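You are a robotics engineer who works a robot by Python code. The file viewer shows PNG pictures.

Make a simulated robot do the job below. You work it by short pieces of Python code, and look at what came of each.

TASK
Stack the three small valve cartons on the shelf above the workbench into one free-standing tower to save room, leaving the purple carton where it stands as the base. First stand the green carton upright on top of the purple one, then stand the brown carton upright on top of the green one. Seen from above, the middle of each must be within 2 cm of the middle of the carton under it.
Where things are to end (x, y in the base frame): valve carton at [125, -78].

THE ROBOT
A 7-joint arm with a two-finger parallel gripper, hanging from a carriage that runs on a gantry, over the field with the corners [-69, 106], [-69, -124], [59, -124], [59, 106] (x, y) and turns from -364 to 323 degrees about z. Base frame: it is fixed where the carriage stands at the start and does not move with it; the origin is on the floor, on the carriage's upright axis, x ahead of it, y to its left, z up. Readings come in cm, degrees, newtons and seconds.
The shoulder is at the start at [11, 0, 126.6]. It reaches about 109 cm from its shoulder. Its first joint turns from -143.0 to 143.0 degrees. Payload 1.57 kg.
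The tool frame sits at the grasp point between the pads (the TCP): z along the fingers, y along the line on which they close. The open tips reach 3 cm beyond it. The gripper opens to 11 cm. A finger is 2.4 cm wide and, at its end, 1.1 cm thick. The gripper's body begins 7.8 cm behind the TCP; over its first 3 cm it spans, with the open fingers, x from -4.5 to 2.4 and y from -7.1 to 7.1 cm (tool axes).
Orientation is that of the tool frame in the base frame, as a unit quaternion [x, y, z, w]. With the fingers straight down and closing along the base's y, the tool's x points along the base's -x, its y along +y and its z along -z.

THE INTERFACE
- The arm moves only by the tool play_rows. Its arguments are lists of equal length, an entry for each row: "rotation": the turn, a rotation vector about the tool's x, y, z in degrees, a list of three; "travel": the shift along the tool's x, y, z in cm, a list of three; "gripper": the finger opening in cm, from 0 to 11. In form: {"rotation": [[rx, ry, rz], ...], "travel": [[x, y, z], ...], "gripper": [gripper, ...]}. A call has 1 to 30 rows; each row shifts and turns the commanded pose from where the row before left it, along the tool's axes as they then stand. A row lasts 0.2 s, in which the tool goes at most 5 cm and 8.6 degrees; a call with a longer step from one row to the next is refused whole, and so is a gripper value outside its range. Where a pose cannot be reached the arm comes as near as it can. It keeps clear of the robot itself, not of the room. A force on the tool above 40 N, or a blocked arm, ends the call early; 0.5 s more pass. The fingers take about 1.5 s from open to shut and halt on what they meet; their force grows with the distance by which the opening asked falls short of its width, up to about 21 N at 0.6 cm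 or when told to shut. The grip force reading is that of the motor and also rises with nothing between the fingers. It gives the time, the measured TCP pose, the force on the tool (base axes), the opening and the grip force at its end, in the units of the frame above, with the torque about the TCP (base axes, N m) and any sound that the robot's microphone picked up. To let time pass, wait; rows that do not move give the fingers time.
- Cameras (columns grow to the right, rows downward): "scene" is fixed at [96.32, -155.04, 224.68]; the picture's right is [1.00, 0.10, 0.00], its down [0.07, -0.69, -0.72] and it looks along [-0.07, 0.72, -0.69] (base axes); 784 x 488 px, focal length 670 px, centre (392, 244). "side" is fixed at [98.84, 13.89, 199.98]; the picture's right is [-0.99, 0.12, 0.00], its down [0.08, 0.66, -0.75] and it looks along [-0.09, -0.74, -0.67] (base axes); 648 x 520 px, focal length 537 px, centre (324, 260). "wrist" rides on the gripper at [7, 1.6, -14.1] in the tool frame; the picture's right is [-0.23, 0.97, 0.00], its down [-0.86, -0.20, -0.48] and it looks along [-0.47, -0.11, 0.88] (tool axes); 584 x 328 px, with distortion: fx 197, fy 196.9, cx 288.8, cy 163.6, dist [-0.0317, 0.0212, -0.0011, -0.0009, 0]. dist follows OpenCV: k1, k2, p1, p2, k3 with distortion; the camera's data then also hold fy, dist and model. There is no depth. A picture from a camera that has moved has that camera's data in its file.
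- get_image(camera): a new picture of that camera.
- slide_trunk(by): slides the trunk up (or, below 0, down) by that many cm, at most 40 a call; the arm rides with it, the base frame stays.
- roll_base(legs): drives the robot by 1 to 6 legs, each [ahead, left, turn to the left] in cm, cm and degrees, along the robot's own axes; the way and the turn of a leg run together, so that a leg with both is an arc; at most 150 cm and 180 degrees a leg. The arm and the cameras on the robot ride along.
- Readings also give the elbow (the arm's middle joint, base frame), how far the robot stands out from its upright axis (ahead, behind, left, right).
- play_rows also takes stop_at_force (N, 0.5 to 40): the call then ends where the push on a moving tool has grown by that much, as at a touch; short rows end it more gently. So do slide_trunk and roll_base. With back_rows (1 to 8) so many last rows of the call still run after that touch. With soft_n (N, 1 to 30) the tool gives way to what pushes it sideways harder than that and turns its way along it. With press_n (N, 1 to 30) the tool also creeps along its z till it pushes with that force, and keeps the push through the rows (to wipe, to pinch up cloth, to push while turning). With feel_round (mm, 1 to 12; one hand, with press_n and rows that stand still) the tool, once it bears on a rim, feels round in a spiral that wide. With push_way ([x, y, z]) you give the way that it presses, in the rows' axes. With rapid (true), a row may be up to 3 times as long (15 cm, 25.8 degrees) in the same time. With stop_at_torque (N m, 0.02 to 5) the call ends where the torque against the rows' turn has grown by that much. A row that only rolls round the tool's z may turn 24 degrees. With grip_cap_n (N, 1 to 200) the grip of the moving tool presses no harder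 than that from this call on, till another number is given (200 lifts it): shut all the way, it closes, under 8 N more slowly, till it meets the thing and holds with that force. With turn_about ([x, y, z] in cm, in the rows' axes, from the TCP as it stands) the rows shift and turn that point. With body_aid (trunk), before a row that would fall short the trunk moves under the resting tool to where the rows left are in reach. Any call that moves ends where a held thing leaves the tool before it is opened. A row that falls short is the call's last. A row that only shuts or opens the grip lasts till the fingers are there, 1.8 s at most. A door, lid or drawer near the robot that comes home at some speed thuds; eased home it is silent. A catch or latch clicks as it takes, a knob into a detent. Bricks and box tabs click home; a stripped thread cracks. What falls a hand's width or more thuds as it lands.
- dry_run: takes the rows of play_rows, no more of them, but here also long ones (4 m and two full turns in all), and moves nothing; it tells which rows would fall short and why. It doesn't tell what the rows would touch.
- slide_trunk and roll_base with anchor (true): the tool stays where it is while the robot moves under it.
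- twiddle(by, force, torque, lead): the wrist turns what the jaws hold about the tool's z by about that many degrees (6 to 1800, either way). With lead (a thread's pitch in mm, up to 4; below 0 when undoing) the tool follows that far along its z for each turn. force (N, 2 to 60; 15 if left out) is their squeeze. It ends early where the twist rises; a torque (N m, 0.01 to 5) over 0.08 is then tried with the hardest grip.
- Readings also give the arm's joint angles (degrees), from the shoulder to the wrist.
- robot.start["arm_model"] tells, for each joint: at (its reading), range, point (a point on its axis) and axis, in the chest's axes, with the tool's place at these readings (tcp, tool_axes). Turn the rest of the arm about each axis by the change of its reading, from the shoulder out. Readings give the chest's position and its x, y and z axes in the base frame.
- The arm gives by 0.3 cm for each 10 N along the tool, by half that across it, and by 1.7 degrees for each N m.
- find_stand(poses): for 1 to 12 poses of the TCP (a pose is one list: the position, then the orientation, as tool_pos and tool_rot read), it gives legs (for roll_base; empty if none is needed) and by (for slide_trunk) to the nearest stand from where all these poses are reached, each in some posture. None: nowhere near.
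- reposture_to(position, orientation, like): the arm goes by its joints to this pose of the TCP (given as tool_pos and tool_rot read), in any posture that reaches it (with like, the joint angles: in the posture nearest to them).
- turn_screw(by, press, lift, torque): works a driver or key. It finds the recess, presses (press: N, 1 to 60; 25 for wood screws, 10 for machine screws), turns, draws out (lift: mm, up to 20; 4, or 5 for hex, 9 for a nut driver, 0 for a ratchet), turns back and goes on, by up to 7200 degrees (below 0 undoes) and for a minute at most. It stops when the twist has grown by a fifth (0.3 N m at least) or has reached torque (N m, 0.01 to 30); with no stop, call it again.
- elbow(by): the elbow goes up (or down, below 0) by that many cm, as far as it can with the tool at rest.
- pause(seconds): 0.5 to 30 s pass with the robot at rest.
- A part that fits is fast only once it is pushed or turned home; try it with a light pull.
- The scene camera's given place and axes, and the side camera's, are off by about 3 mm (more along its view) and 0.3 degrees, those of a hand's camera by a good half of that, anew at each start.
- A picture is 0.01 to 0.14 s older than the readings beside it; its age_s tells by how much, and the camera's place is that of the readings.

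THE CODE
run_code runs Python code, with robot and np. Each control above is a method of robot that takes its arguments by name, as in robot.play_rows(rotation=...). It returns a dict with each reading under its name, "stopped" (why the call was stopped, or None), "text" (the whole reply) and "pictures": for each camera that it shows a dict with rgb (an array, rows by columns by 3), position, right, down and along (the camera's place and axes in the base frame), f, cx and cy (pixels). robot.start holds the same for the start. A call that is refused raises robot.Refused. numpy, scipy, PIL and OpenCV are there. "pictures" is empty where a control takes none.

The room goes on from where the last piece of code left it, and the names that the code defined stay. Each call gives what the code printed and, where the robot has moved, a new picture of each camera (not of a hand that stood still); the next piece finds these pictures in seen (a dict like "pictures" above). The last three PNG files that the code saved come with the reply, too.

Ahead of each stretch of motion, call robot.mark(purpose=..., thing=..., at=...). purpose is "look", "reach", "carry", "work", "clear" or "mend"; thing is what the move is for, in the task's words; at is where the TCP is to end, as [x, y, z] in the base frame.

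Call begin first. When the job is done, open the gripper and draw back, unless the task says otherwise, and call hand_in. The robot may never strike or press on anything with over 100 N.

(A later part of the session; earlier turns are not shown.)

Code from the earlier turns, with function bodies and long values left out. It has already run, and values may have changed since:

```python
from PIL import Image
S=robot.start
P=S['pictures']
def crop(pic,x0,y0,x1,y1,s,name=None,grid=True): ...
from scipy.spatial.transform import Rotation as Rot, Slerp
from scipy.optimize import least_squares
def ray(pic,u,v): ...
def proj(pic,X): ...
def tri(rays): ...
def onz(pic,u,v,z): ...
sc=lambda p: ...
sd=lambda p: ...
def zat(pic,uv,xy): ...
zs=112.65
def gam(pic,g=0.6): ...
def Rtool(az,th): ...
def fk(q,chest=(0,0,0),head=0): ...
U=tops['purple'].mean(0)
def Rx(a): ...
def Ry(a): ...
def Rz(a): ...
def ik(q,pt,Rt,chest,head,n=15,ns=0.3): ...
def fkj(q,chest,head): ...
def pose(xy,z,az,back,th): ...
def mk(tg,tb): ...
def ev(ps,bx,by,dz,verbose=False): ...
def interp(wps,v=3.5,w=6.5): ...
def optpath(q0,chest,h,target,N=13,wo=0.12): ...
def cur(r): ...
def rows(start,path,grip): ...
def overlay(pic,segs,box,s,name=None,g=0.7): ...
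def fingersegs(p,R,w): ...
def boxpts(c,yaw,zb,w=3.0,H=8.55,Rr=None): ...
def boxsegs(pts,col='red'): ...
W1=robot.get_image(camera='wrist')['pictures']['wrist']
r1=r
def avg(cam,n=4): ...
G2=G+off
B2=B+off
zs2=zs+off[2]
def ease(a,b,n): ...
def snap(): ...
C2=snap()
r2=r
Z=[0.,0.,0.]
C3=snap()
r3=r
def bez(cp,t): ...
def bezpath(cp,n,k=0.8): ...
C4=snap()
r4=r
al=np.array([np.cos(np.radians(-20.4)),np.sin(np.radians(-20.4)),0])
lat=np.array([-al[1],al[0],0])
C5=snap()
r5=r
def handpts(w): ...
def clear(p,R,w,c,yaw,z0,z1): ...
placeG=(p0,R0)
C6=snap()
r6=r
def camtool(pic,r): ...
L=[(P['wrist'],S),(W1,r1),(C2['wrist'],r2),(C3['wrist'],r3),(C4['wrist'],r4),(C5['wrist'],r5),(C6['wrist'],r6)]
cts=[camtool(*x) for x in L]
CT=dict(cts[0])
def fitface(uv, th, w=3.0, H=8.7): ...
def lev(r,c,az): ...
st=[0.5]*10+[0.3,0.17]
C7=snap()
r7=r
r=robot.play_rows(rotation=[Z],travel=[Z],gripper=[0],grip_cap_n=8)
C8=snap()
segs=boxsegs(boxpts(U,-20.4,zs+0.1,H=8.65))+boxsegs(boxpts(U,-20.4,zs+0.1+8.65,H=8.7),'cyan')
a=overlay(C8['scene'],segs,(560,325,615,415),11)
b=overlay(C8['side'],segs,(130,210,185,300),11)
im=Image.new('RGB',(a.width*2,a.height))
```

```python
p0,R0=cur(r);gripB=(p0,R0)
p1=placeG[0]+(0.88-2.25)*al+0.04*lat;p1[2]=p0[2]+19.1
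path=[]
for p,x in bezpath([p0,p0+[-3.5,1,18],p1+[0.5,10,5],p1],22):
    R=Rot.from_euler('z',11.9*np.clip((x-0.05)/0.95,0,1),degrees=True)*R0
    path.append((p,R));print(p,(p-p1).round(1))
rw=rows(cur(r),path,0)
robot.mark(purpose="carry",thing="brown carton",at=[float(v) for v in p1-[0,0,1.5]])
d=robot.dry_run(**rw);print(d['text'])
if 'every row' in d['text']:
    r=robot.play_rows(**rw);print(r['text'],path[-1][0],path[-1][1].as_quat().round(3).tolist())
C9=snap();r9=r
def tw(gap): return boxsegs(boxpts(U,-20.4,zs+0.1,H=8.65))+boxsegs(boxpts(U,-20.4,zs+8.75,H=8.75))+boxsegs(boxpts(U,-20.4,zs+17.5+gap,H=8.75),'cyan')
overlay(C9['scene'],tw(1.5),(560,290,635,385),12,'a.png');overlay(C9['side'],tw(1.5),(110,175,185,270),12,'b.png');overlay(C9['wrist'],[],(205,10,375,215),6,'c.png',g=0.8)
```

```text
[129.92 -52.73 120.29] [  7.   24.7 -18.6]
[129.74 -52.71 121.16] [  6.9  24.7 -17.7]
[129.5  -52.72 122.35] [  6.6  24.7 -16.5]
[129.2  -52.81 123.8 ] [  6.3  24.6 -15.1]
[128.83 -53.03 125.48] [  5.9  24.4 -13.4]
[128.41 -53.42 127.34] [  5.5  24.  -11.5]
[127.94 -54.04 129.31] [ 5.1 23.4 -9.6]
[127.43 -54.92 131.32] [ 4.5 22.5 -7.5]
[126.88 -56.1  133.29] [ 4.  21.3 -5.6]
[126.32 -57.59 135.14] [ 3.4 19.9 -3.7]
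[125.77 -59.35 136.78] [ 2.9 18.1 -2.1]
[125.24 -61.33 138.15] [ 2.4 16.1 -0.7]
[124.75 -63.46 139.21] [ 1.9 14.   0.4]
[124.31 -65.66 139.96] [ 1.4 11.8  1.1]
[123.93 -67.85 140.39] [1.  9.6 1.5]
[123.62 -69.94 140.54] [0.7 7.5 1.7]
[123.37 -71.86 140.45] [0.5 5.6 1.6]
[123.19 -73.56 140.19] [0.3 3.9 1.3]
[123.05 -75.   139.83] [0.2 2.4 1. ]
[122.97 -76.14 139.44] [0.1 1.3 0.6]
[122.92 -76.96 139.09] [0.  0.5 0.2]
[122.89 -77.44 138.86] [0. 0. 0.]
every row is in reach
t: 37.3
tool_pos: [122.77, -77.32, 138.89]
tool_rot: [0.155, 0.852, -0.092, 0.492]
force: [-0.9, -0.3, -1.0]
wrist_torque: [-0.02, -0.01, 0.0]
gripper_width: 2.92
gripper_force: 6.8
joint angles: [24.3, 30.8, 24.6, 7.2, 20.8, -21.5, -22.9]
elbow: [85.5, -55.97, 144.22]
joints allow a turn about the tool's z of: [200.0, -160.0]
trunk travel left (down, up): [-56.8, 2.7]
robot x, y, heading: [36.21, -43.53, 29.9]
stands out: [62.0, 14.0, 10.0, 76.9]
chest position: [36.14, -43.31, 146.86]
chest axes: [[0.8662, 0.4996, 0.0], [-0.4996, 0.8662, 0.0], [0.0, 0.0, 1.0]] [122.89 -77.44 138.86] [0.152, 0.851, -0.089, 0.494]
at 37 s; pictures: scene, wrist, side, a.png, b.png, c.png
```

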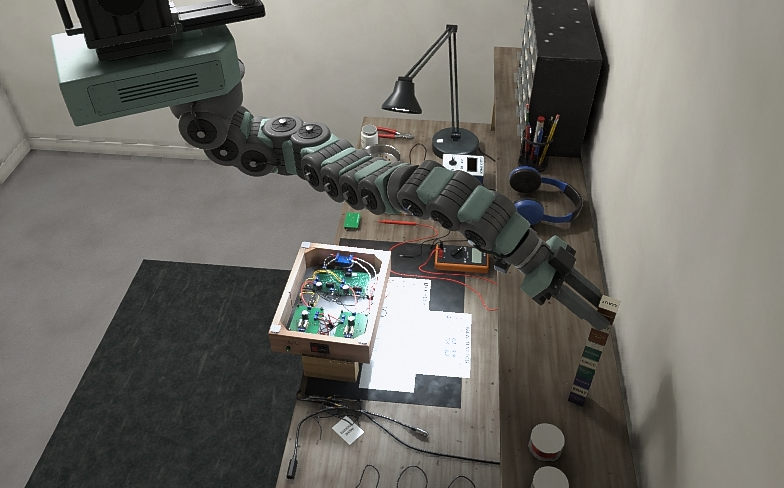

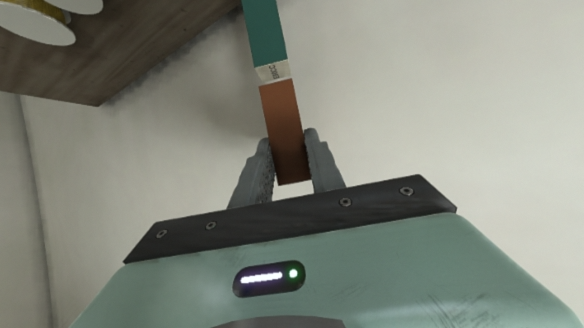

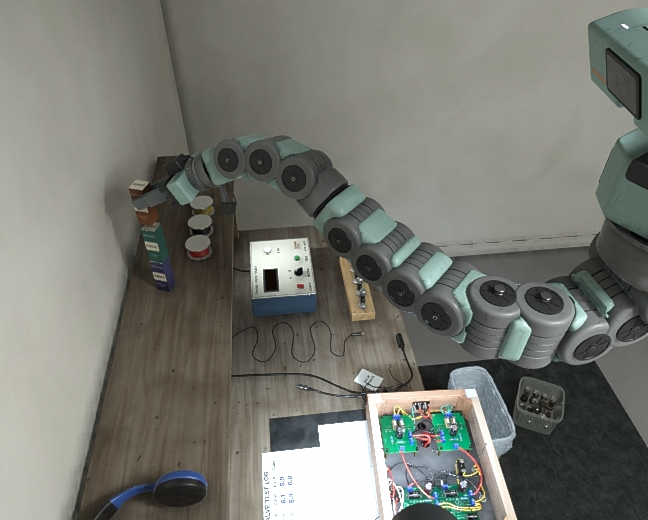

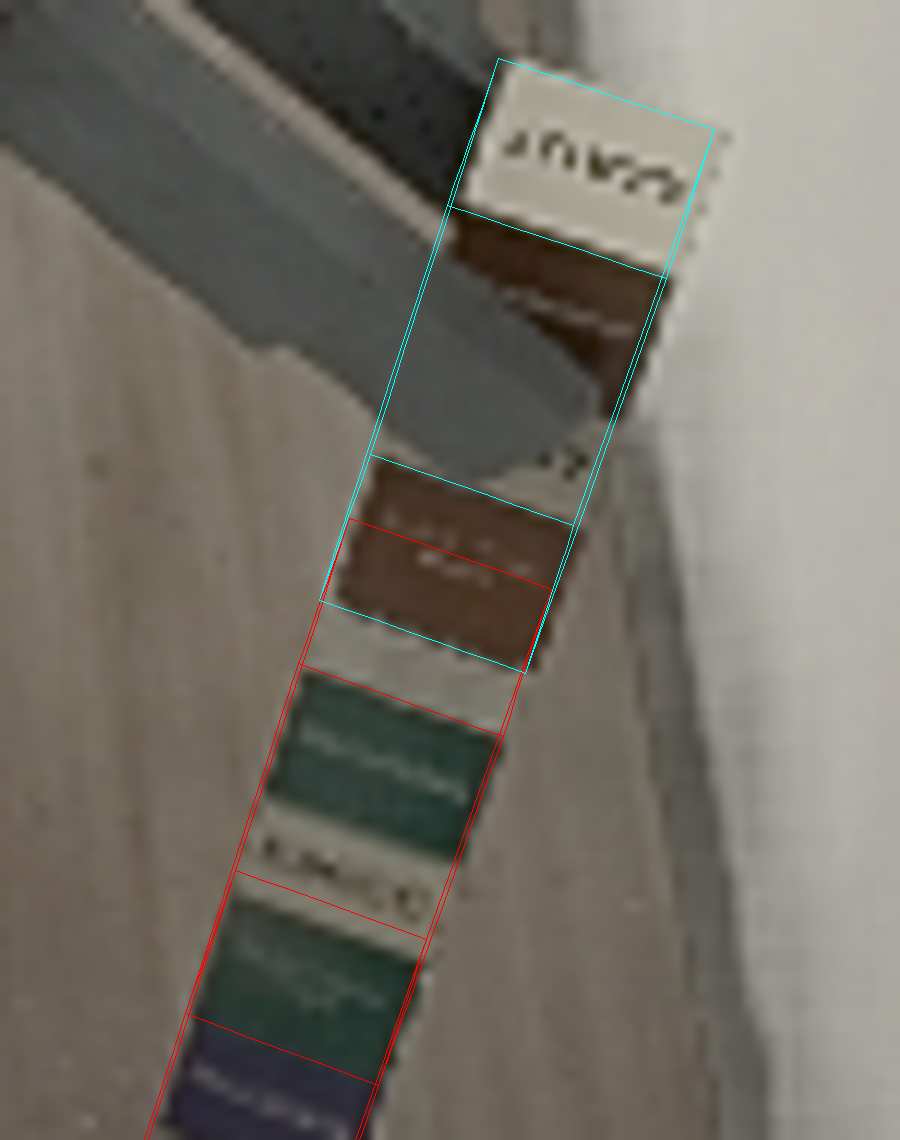

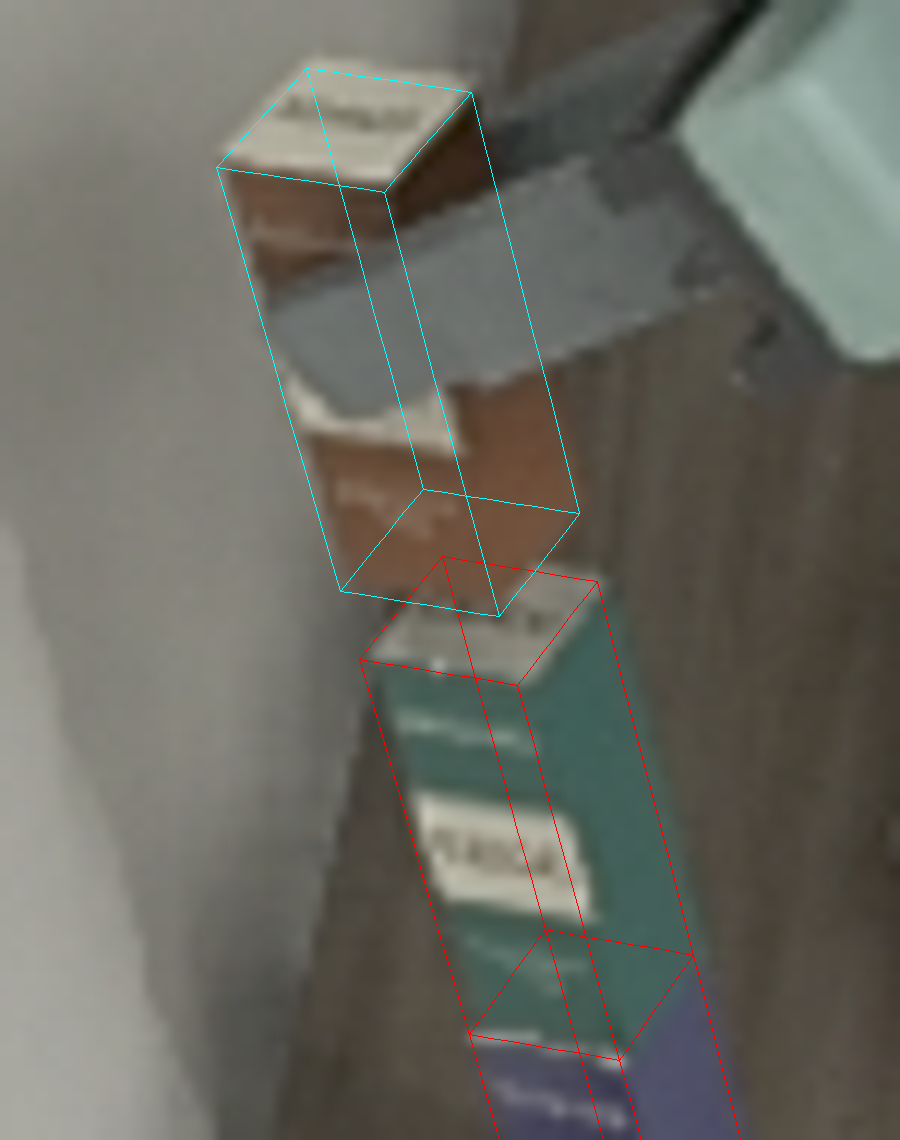

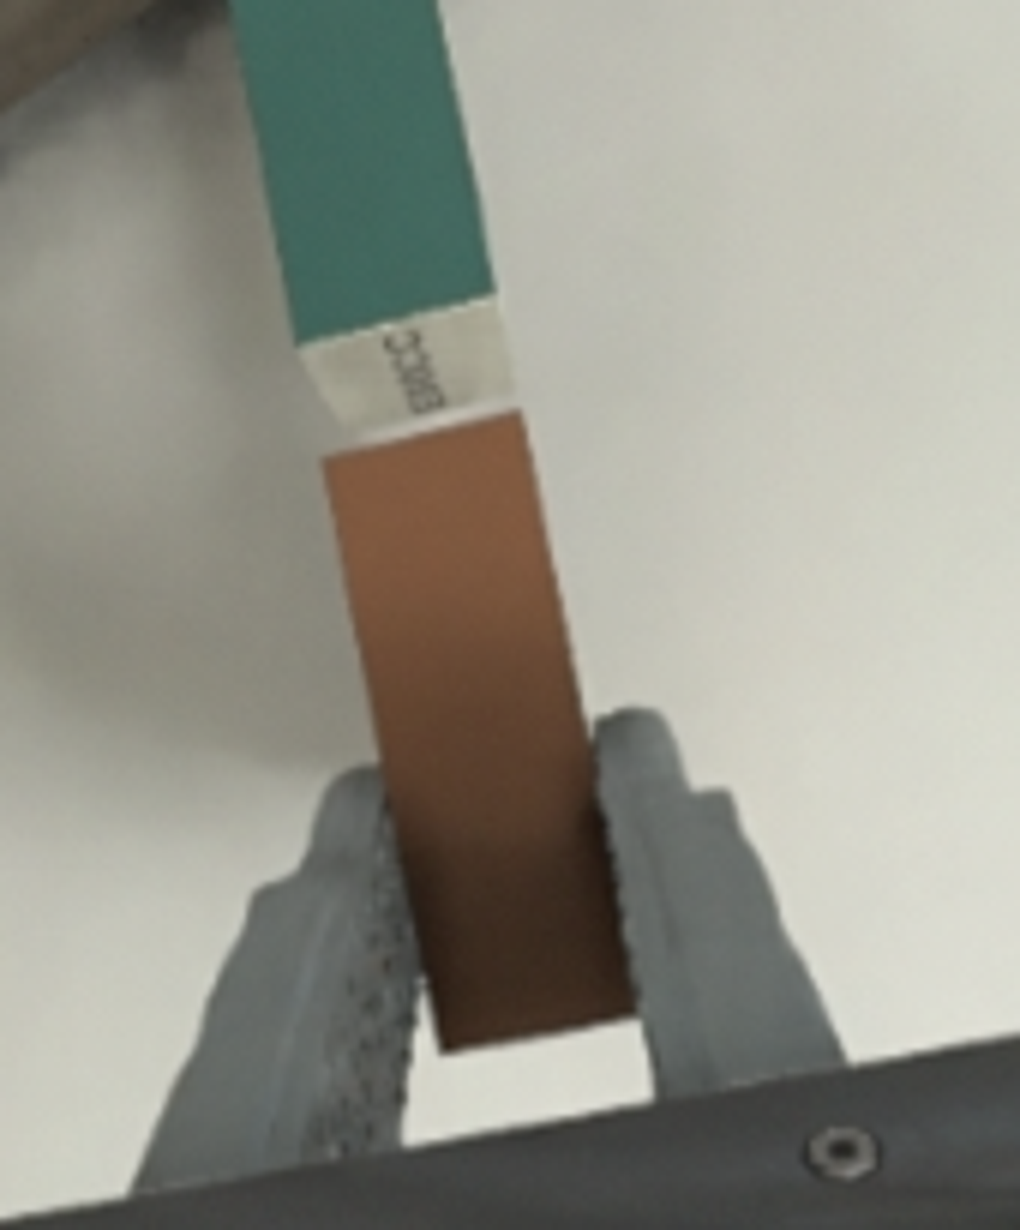

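```python
p0,R0=cur(r)
dz=np.cumsum([0.45,0.45,0.27,0.15]+[0.07]*10)
corr=-0.12*al+0.03*lat
path=[(p0+corr*min(1,z/0.9)-[0,0,z],R0) for z in dz]
r=robot.play_rows(**rows(cur(r),path,0),stop_at_force=1.8);print(r['text'])
C10=snap();r10=r
overlay(C10['scene'],tw(0),(560,290,635,410),9,'a.png');overlay(C10['side'],tw(0),(110,175,185,295),9,'b.png');overlay(C10['wrist'],[],(205,10,375,215),6,'c.png',g=0.8)
```

```text
t: 40.0
tool_pos: [122.8, -77.42, 137.44]
tool_rot: [0.154, 0.851, -0.091, 0.493]
force: [-0.4, -0.9, 0.5]
wrist_torque: [0.01, -0.01, -0.04]
gripper_width: 2.92
gripper_force: 7.3
joint angles: [23.7, 29.9, 25.2, 7.4, 22.7, -21.2, -22.9]
elbow: [85.19, -55.88, 142.58]
joints allow a turn about the tool's z of: [210.0, -160.0]
trunk travel left (down, up): [-56.7, 2.8]
robot x, y, heading: [36.21, -43.53, 29.9]
stands out: [62.0, 14.0, 10.0, 76.9]
chest position: [36.15, -43.31, 146.86]
chest axes: [[0.8662, 0.4996, 0.0], [-0.4996, 0.8662, -0.0001], [-0.0001, 0.0, 1.0]]
stopped in row 11: the force on the tool changed by as much as was asked; the commanded pose now lies on the row's line, as far along as the tool got
at 40 s; pictures: scene, wrist, side, a.png, b.png, c.png
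```

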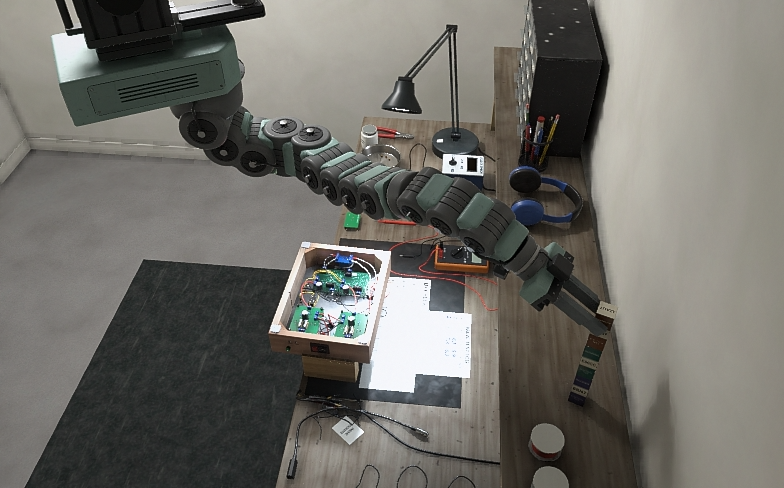

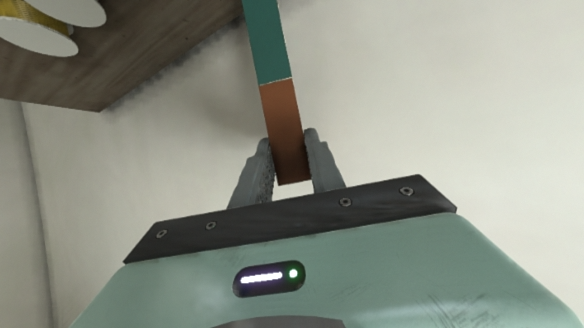

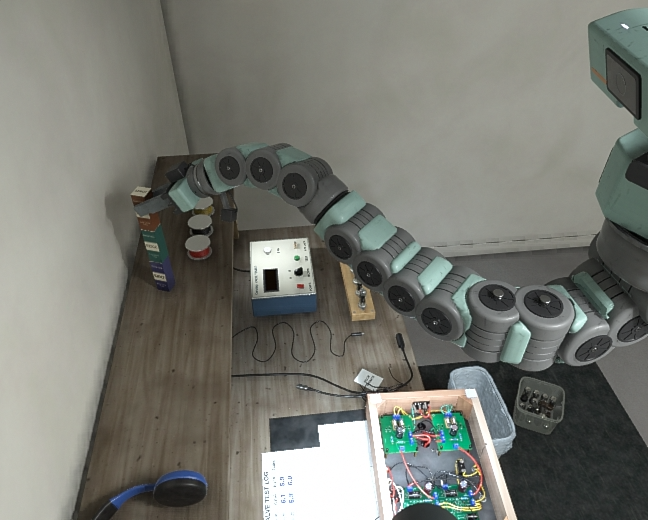

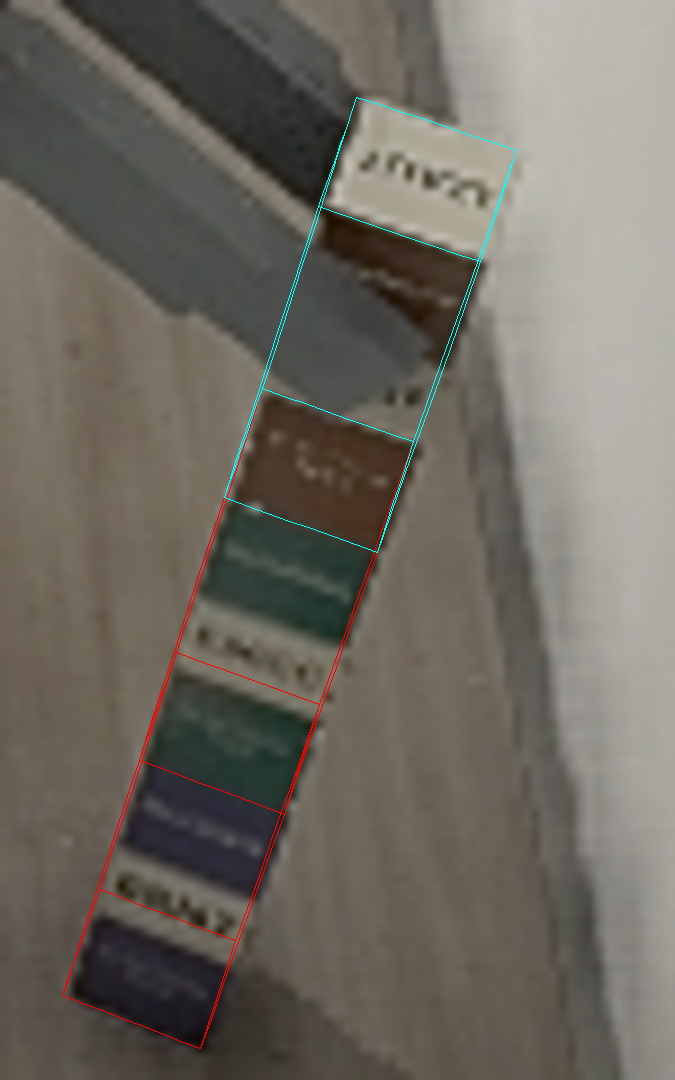

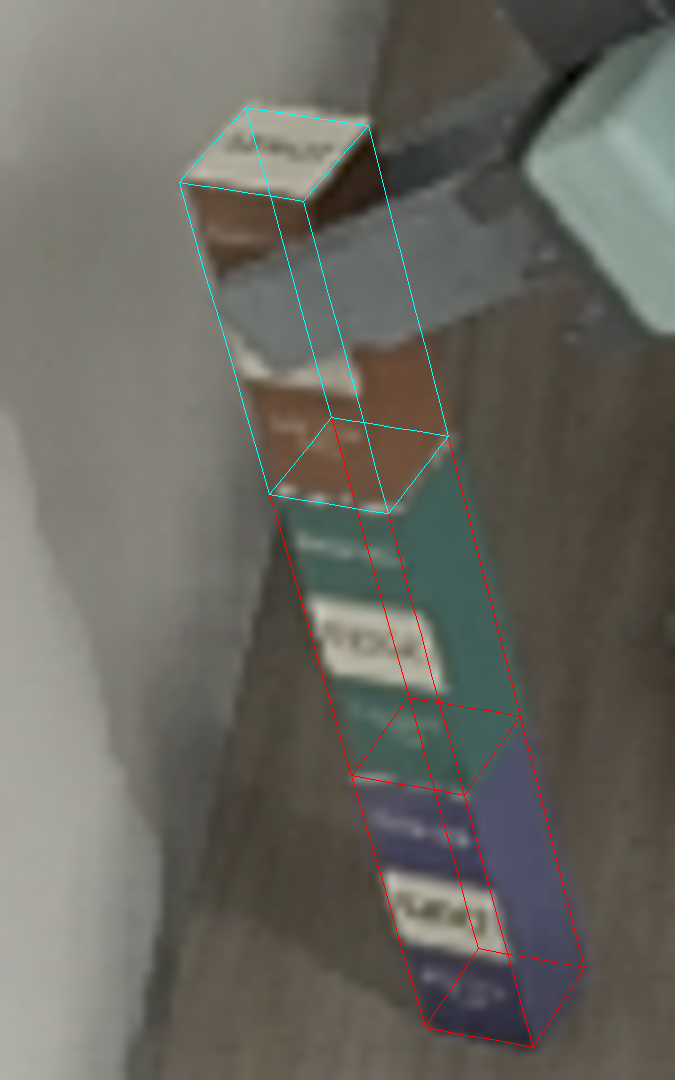

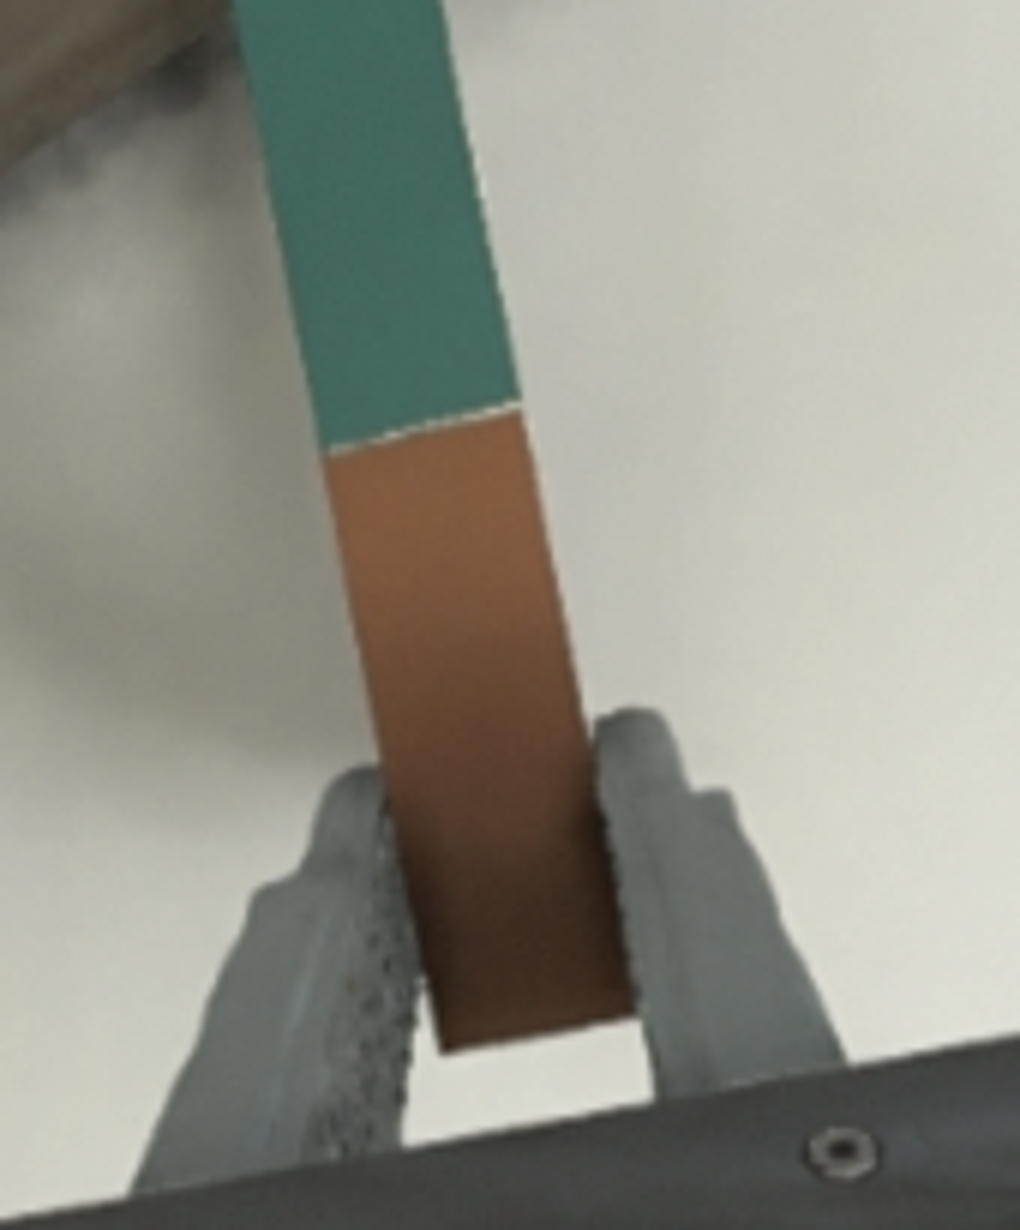

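```python
p0,R0=cur(r)
end=(p0-15*al+[0,0,4],R0)
rw=rows((p0,R0),ease((p0,R0),end,10),np.linspace(6.5,11,10))
d=robot.dry_run(**rw);print(d['text'])
assert 'every row' in d['text']
robot.mark(purpose="clear",thing="brown carton",at=[float(v) for v in end[0]])
r=robot.play_rows(rotation=[Z],travel=[Z],gripper=[5.5]);print(r['gripper_width'],r['stopped'])
assert r['gripper_width']>5
r=robot.play_rows(**rw);print(r['text'])
C11=snap()
overlay(C11['scene'],tw(0),(560,290,635,410),9,'a.png');overlay(C11['side'],tw(0),(110,175,185,295),9,'b.png')
```

```text
every row is in reach
5.51 None
t: 43.3
tool_pos: [108.75, -72.16, 141.45]
tool_rot: [0.152, 0.852, -0.089, 0.493]
force: [0.3, -0.6, -0.8]
wrist_torque: [0.02, 0.0, 0.02]
gripper_width: 10.99
gripper_force: 0.0
joint angles: [41.4, 20.5, 30.8, 24.7, 54.3, -32.2, 11.1]
elbow: [73.08, -63.28, 137.98]
joints allow a turn about the tool's z of: [160.0, -180.0]
trunk travel left (down, up): [-56.7, 2.8]
robot x, y, heading: [36.21, -43.53, 29.9]
stands out: [55.5, 14.0, 10.7, 67.9]
chest position: [36.11, -43.28, 146.82]
chest axes: [[0.8662, 0.4996, 0.0], [-0.4996, 0.8662, 0.0], [0.0, 0.0, 1.0]]
at 43 s; pictures: scene, wrist, side, a.png, b.png
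```

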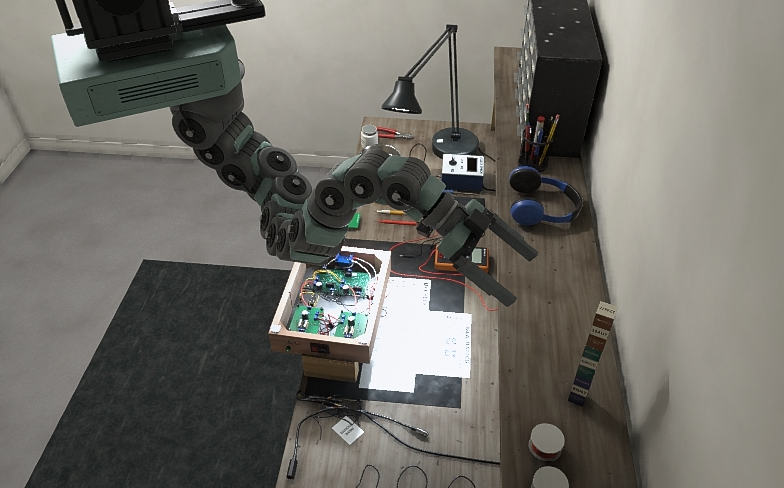

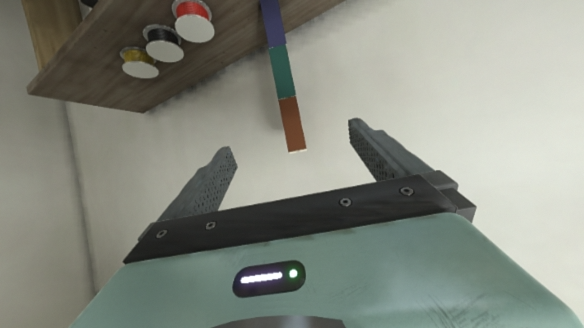

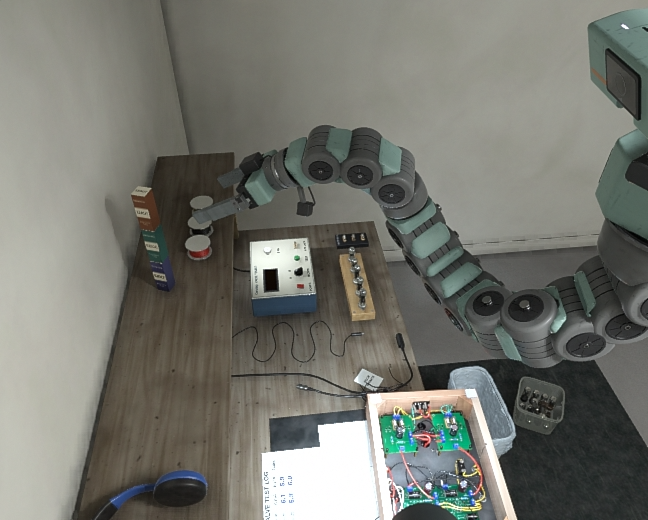

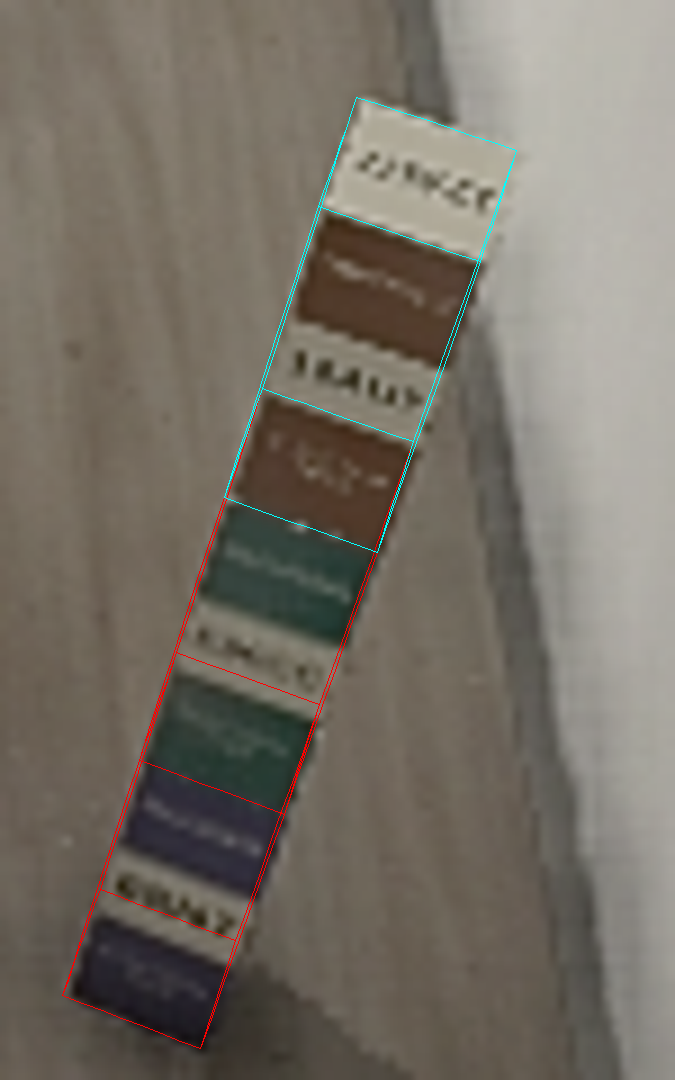

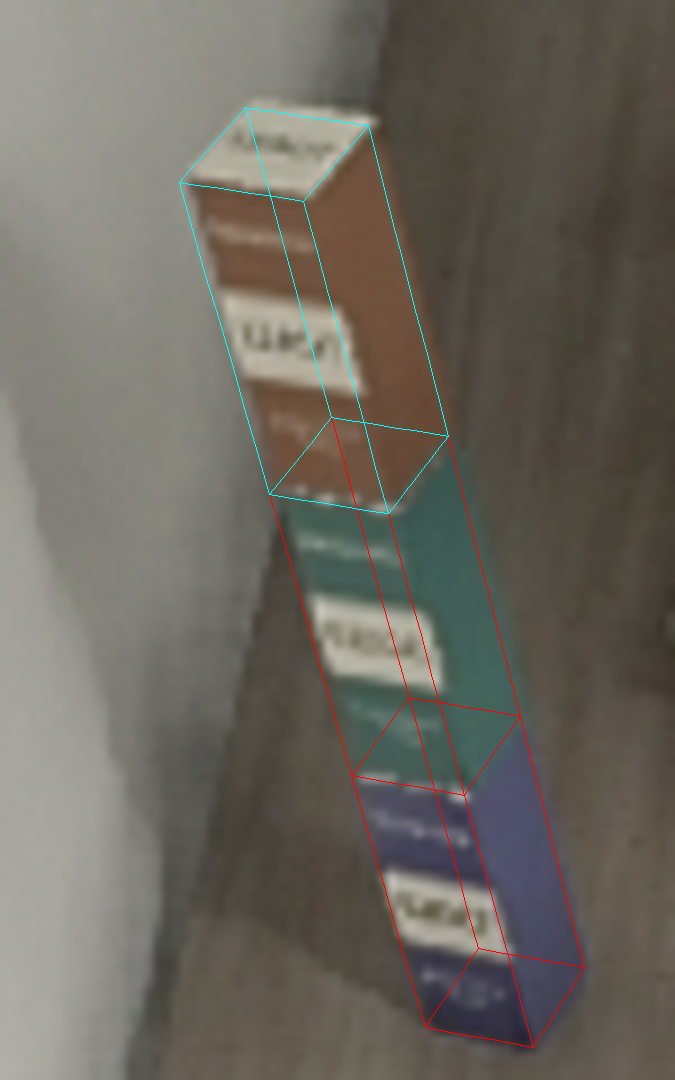

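Request:
hand_in()

```text
Handed in.
```

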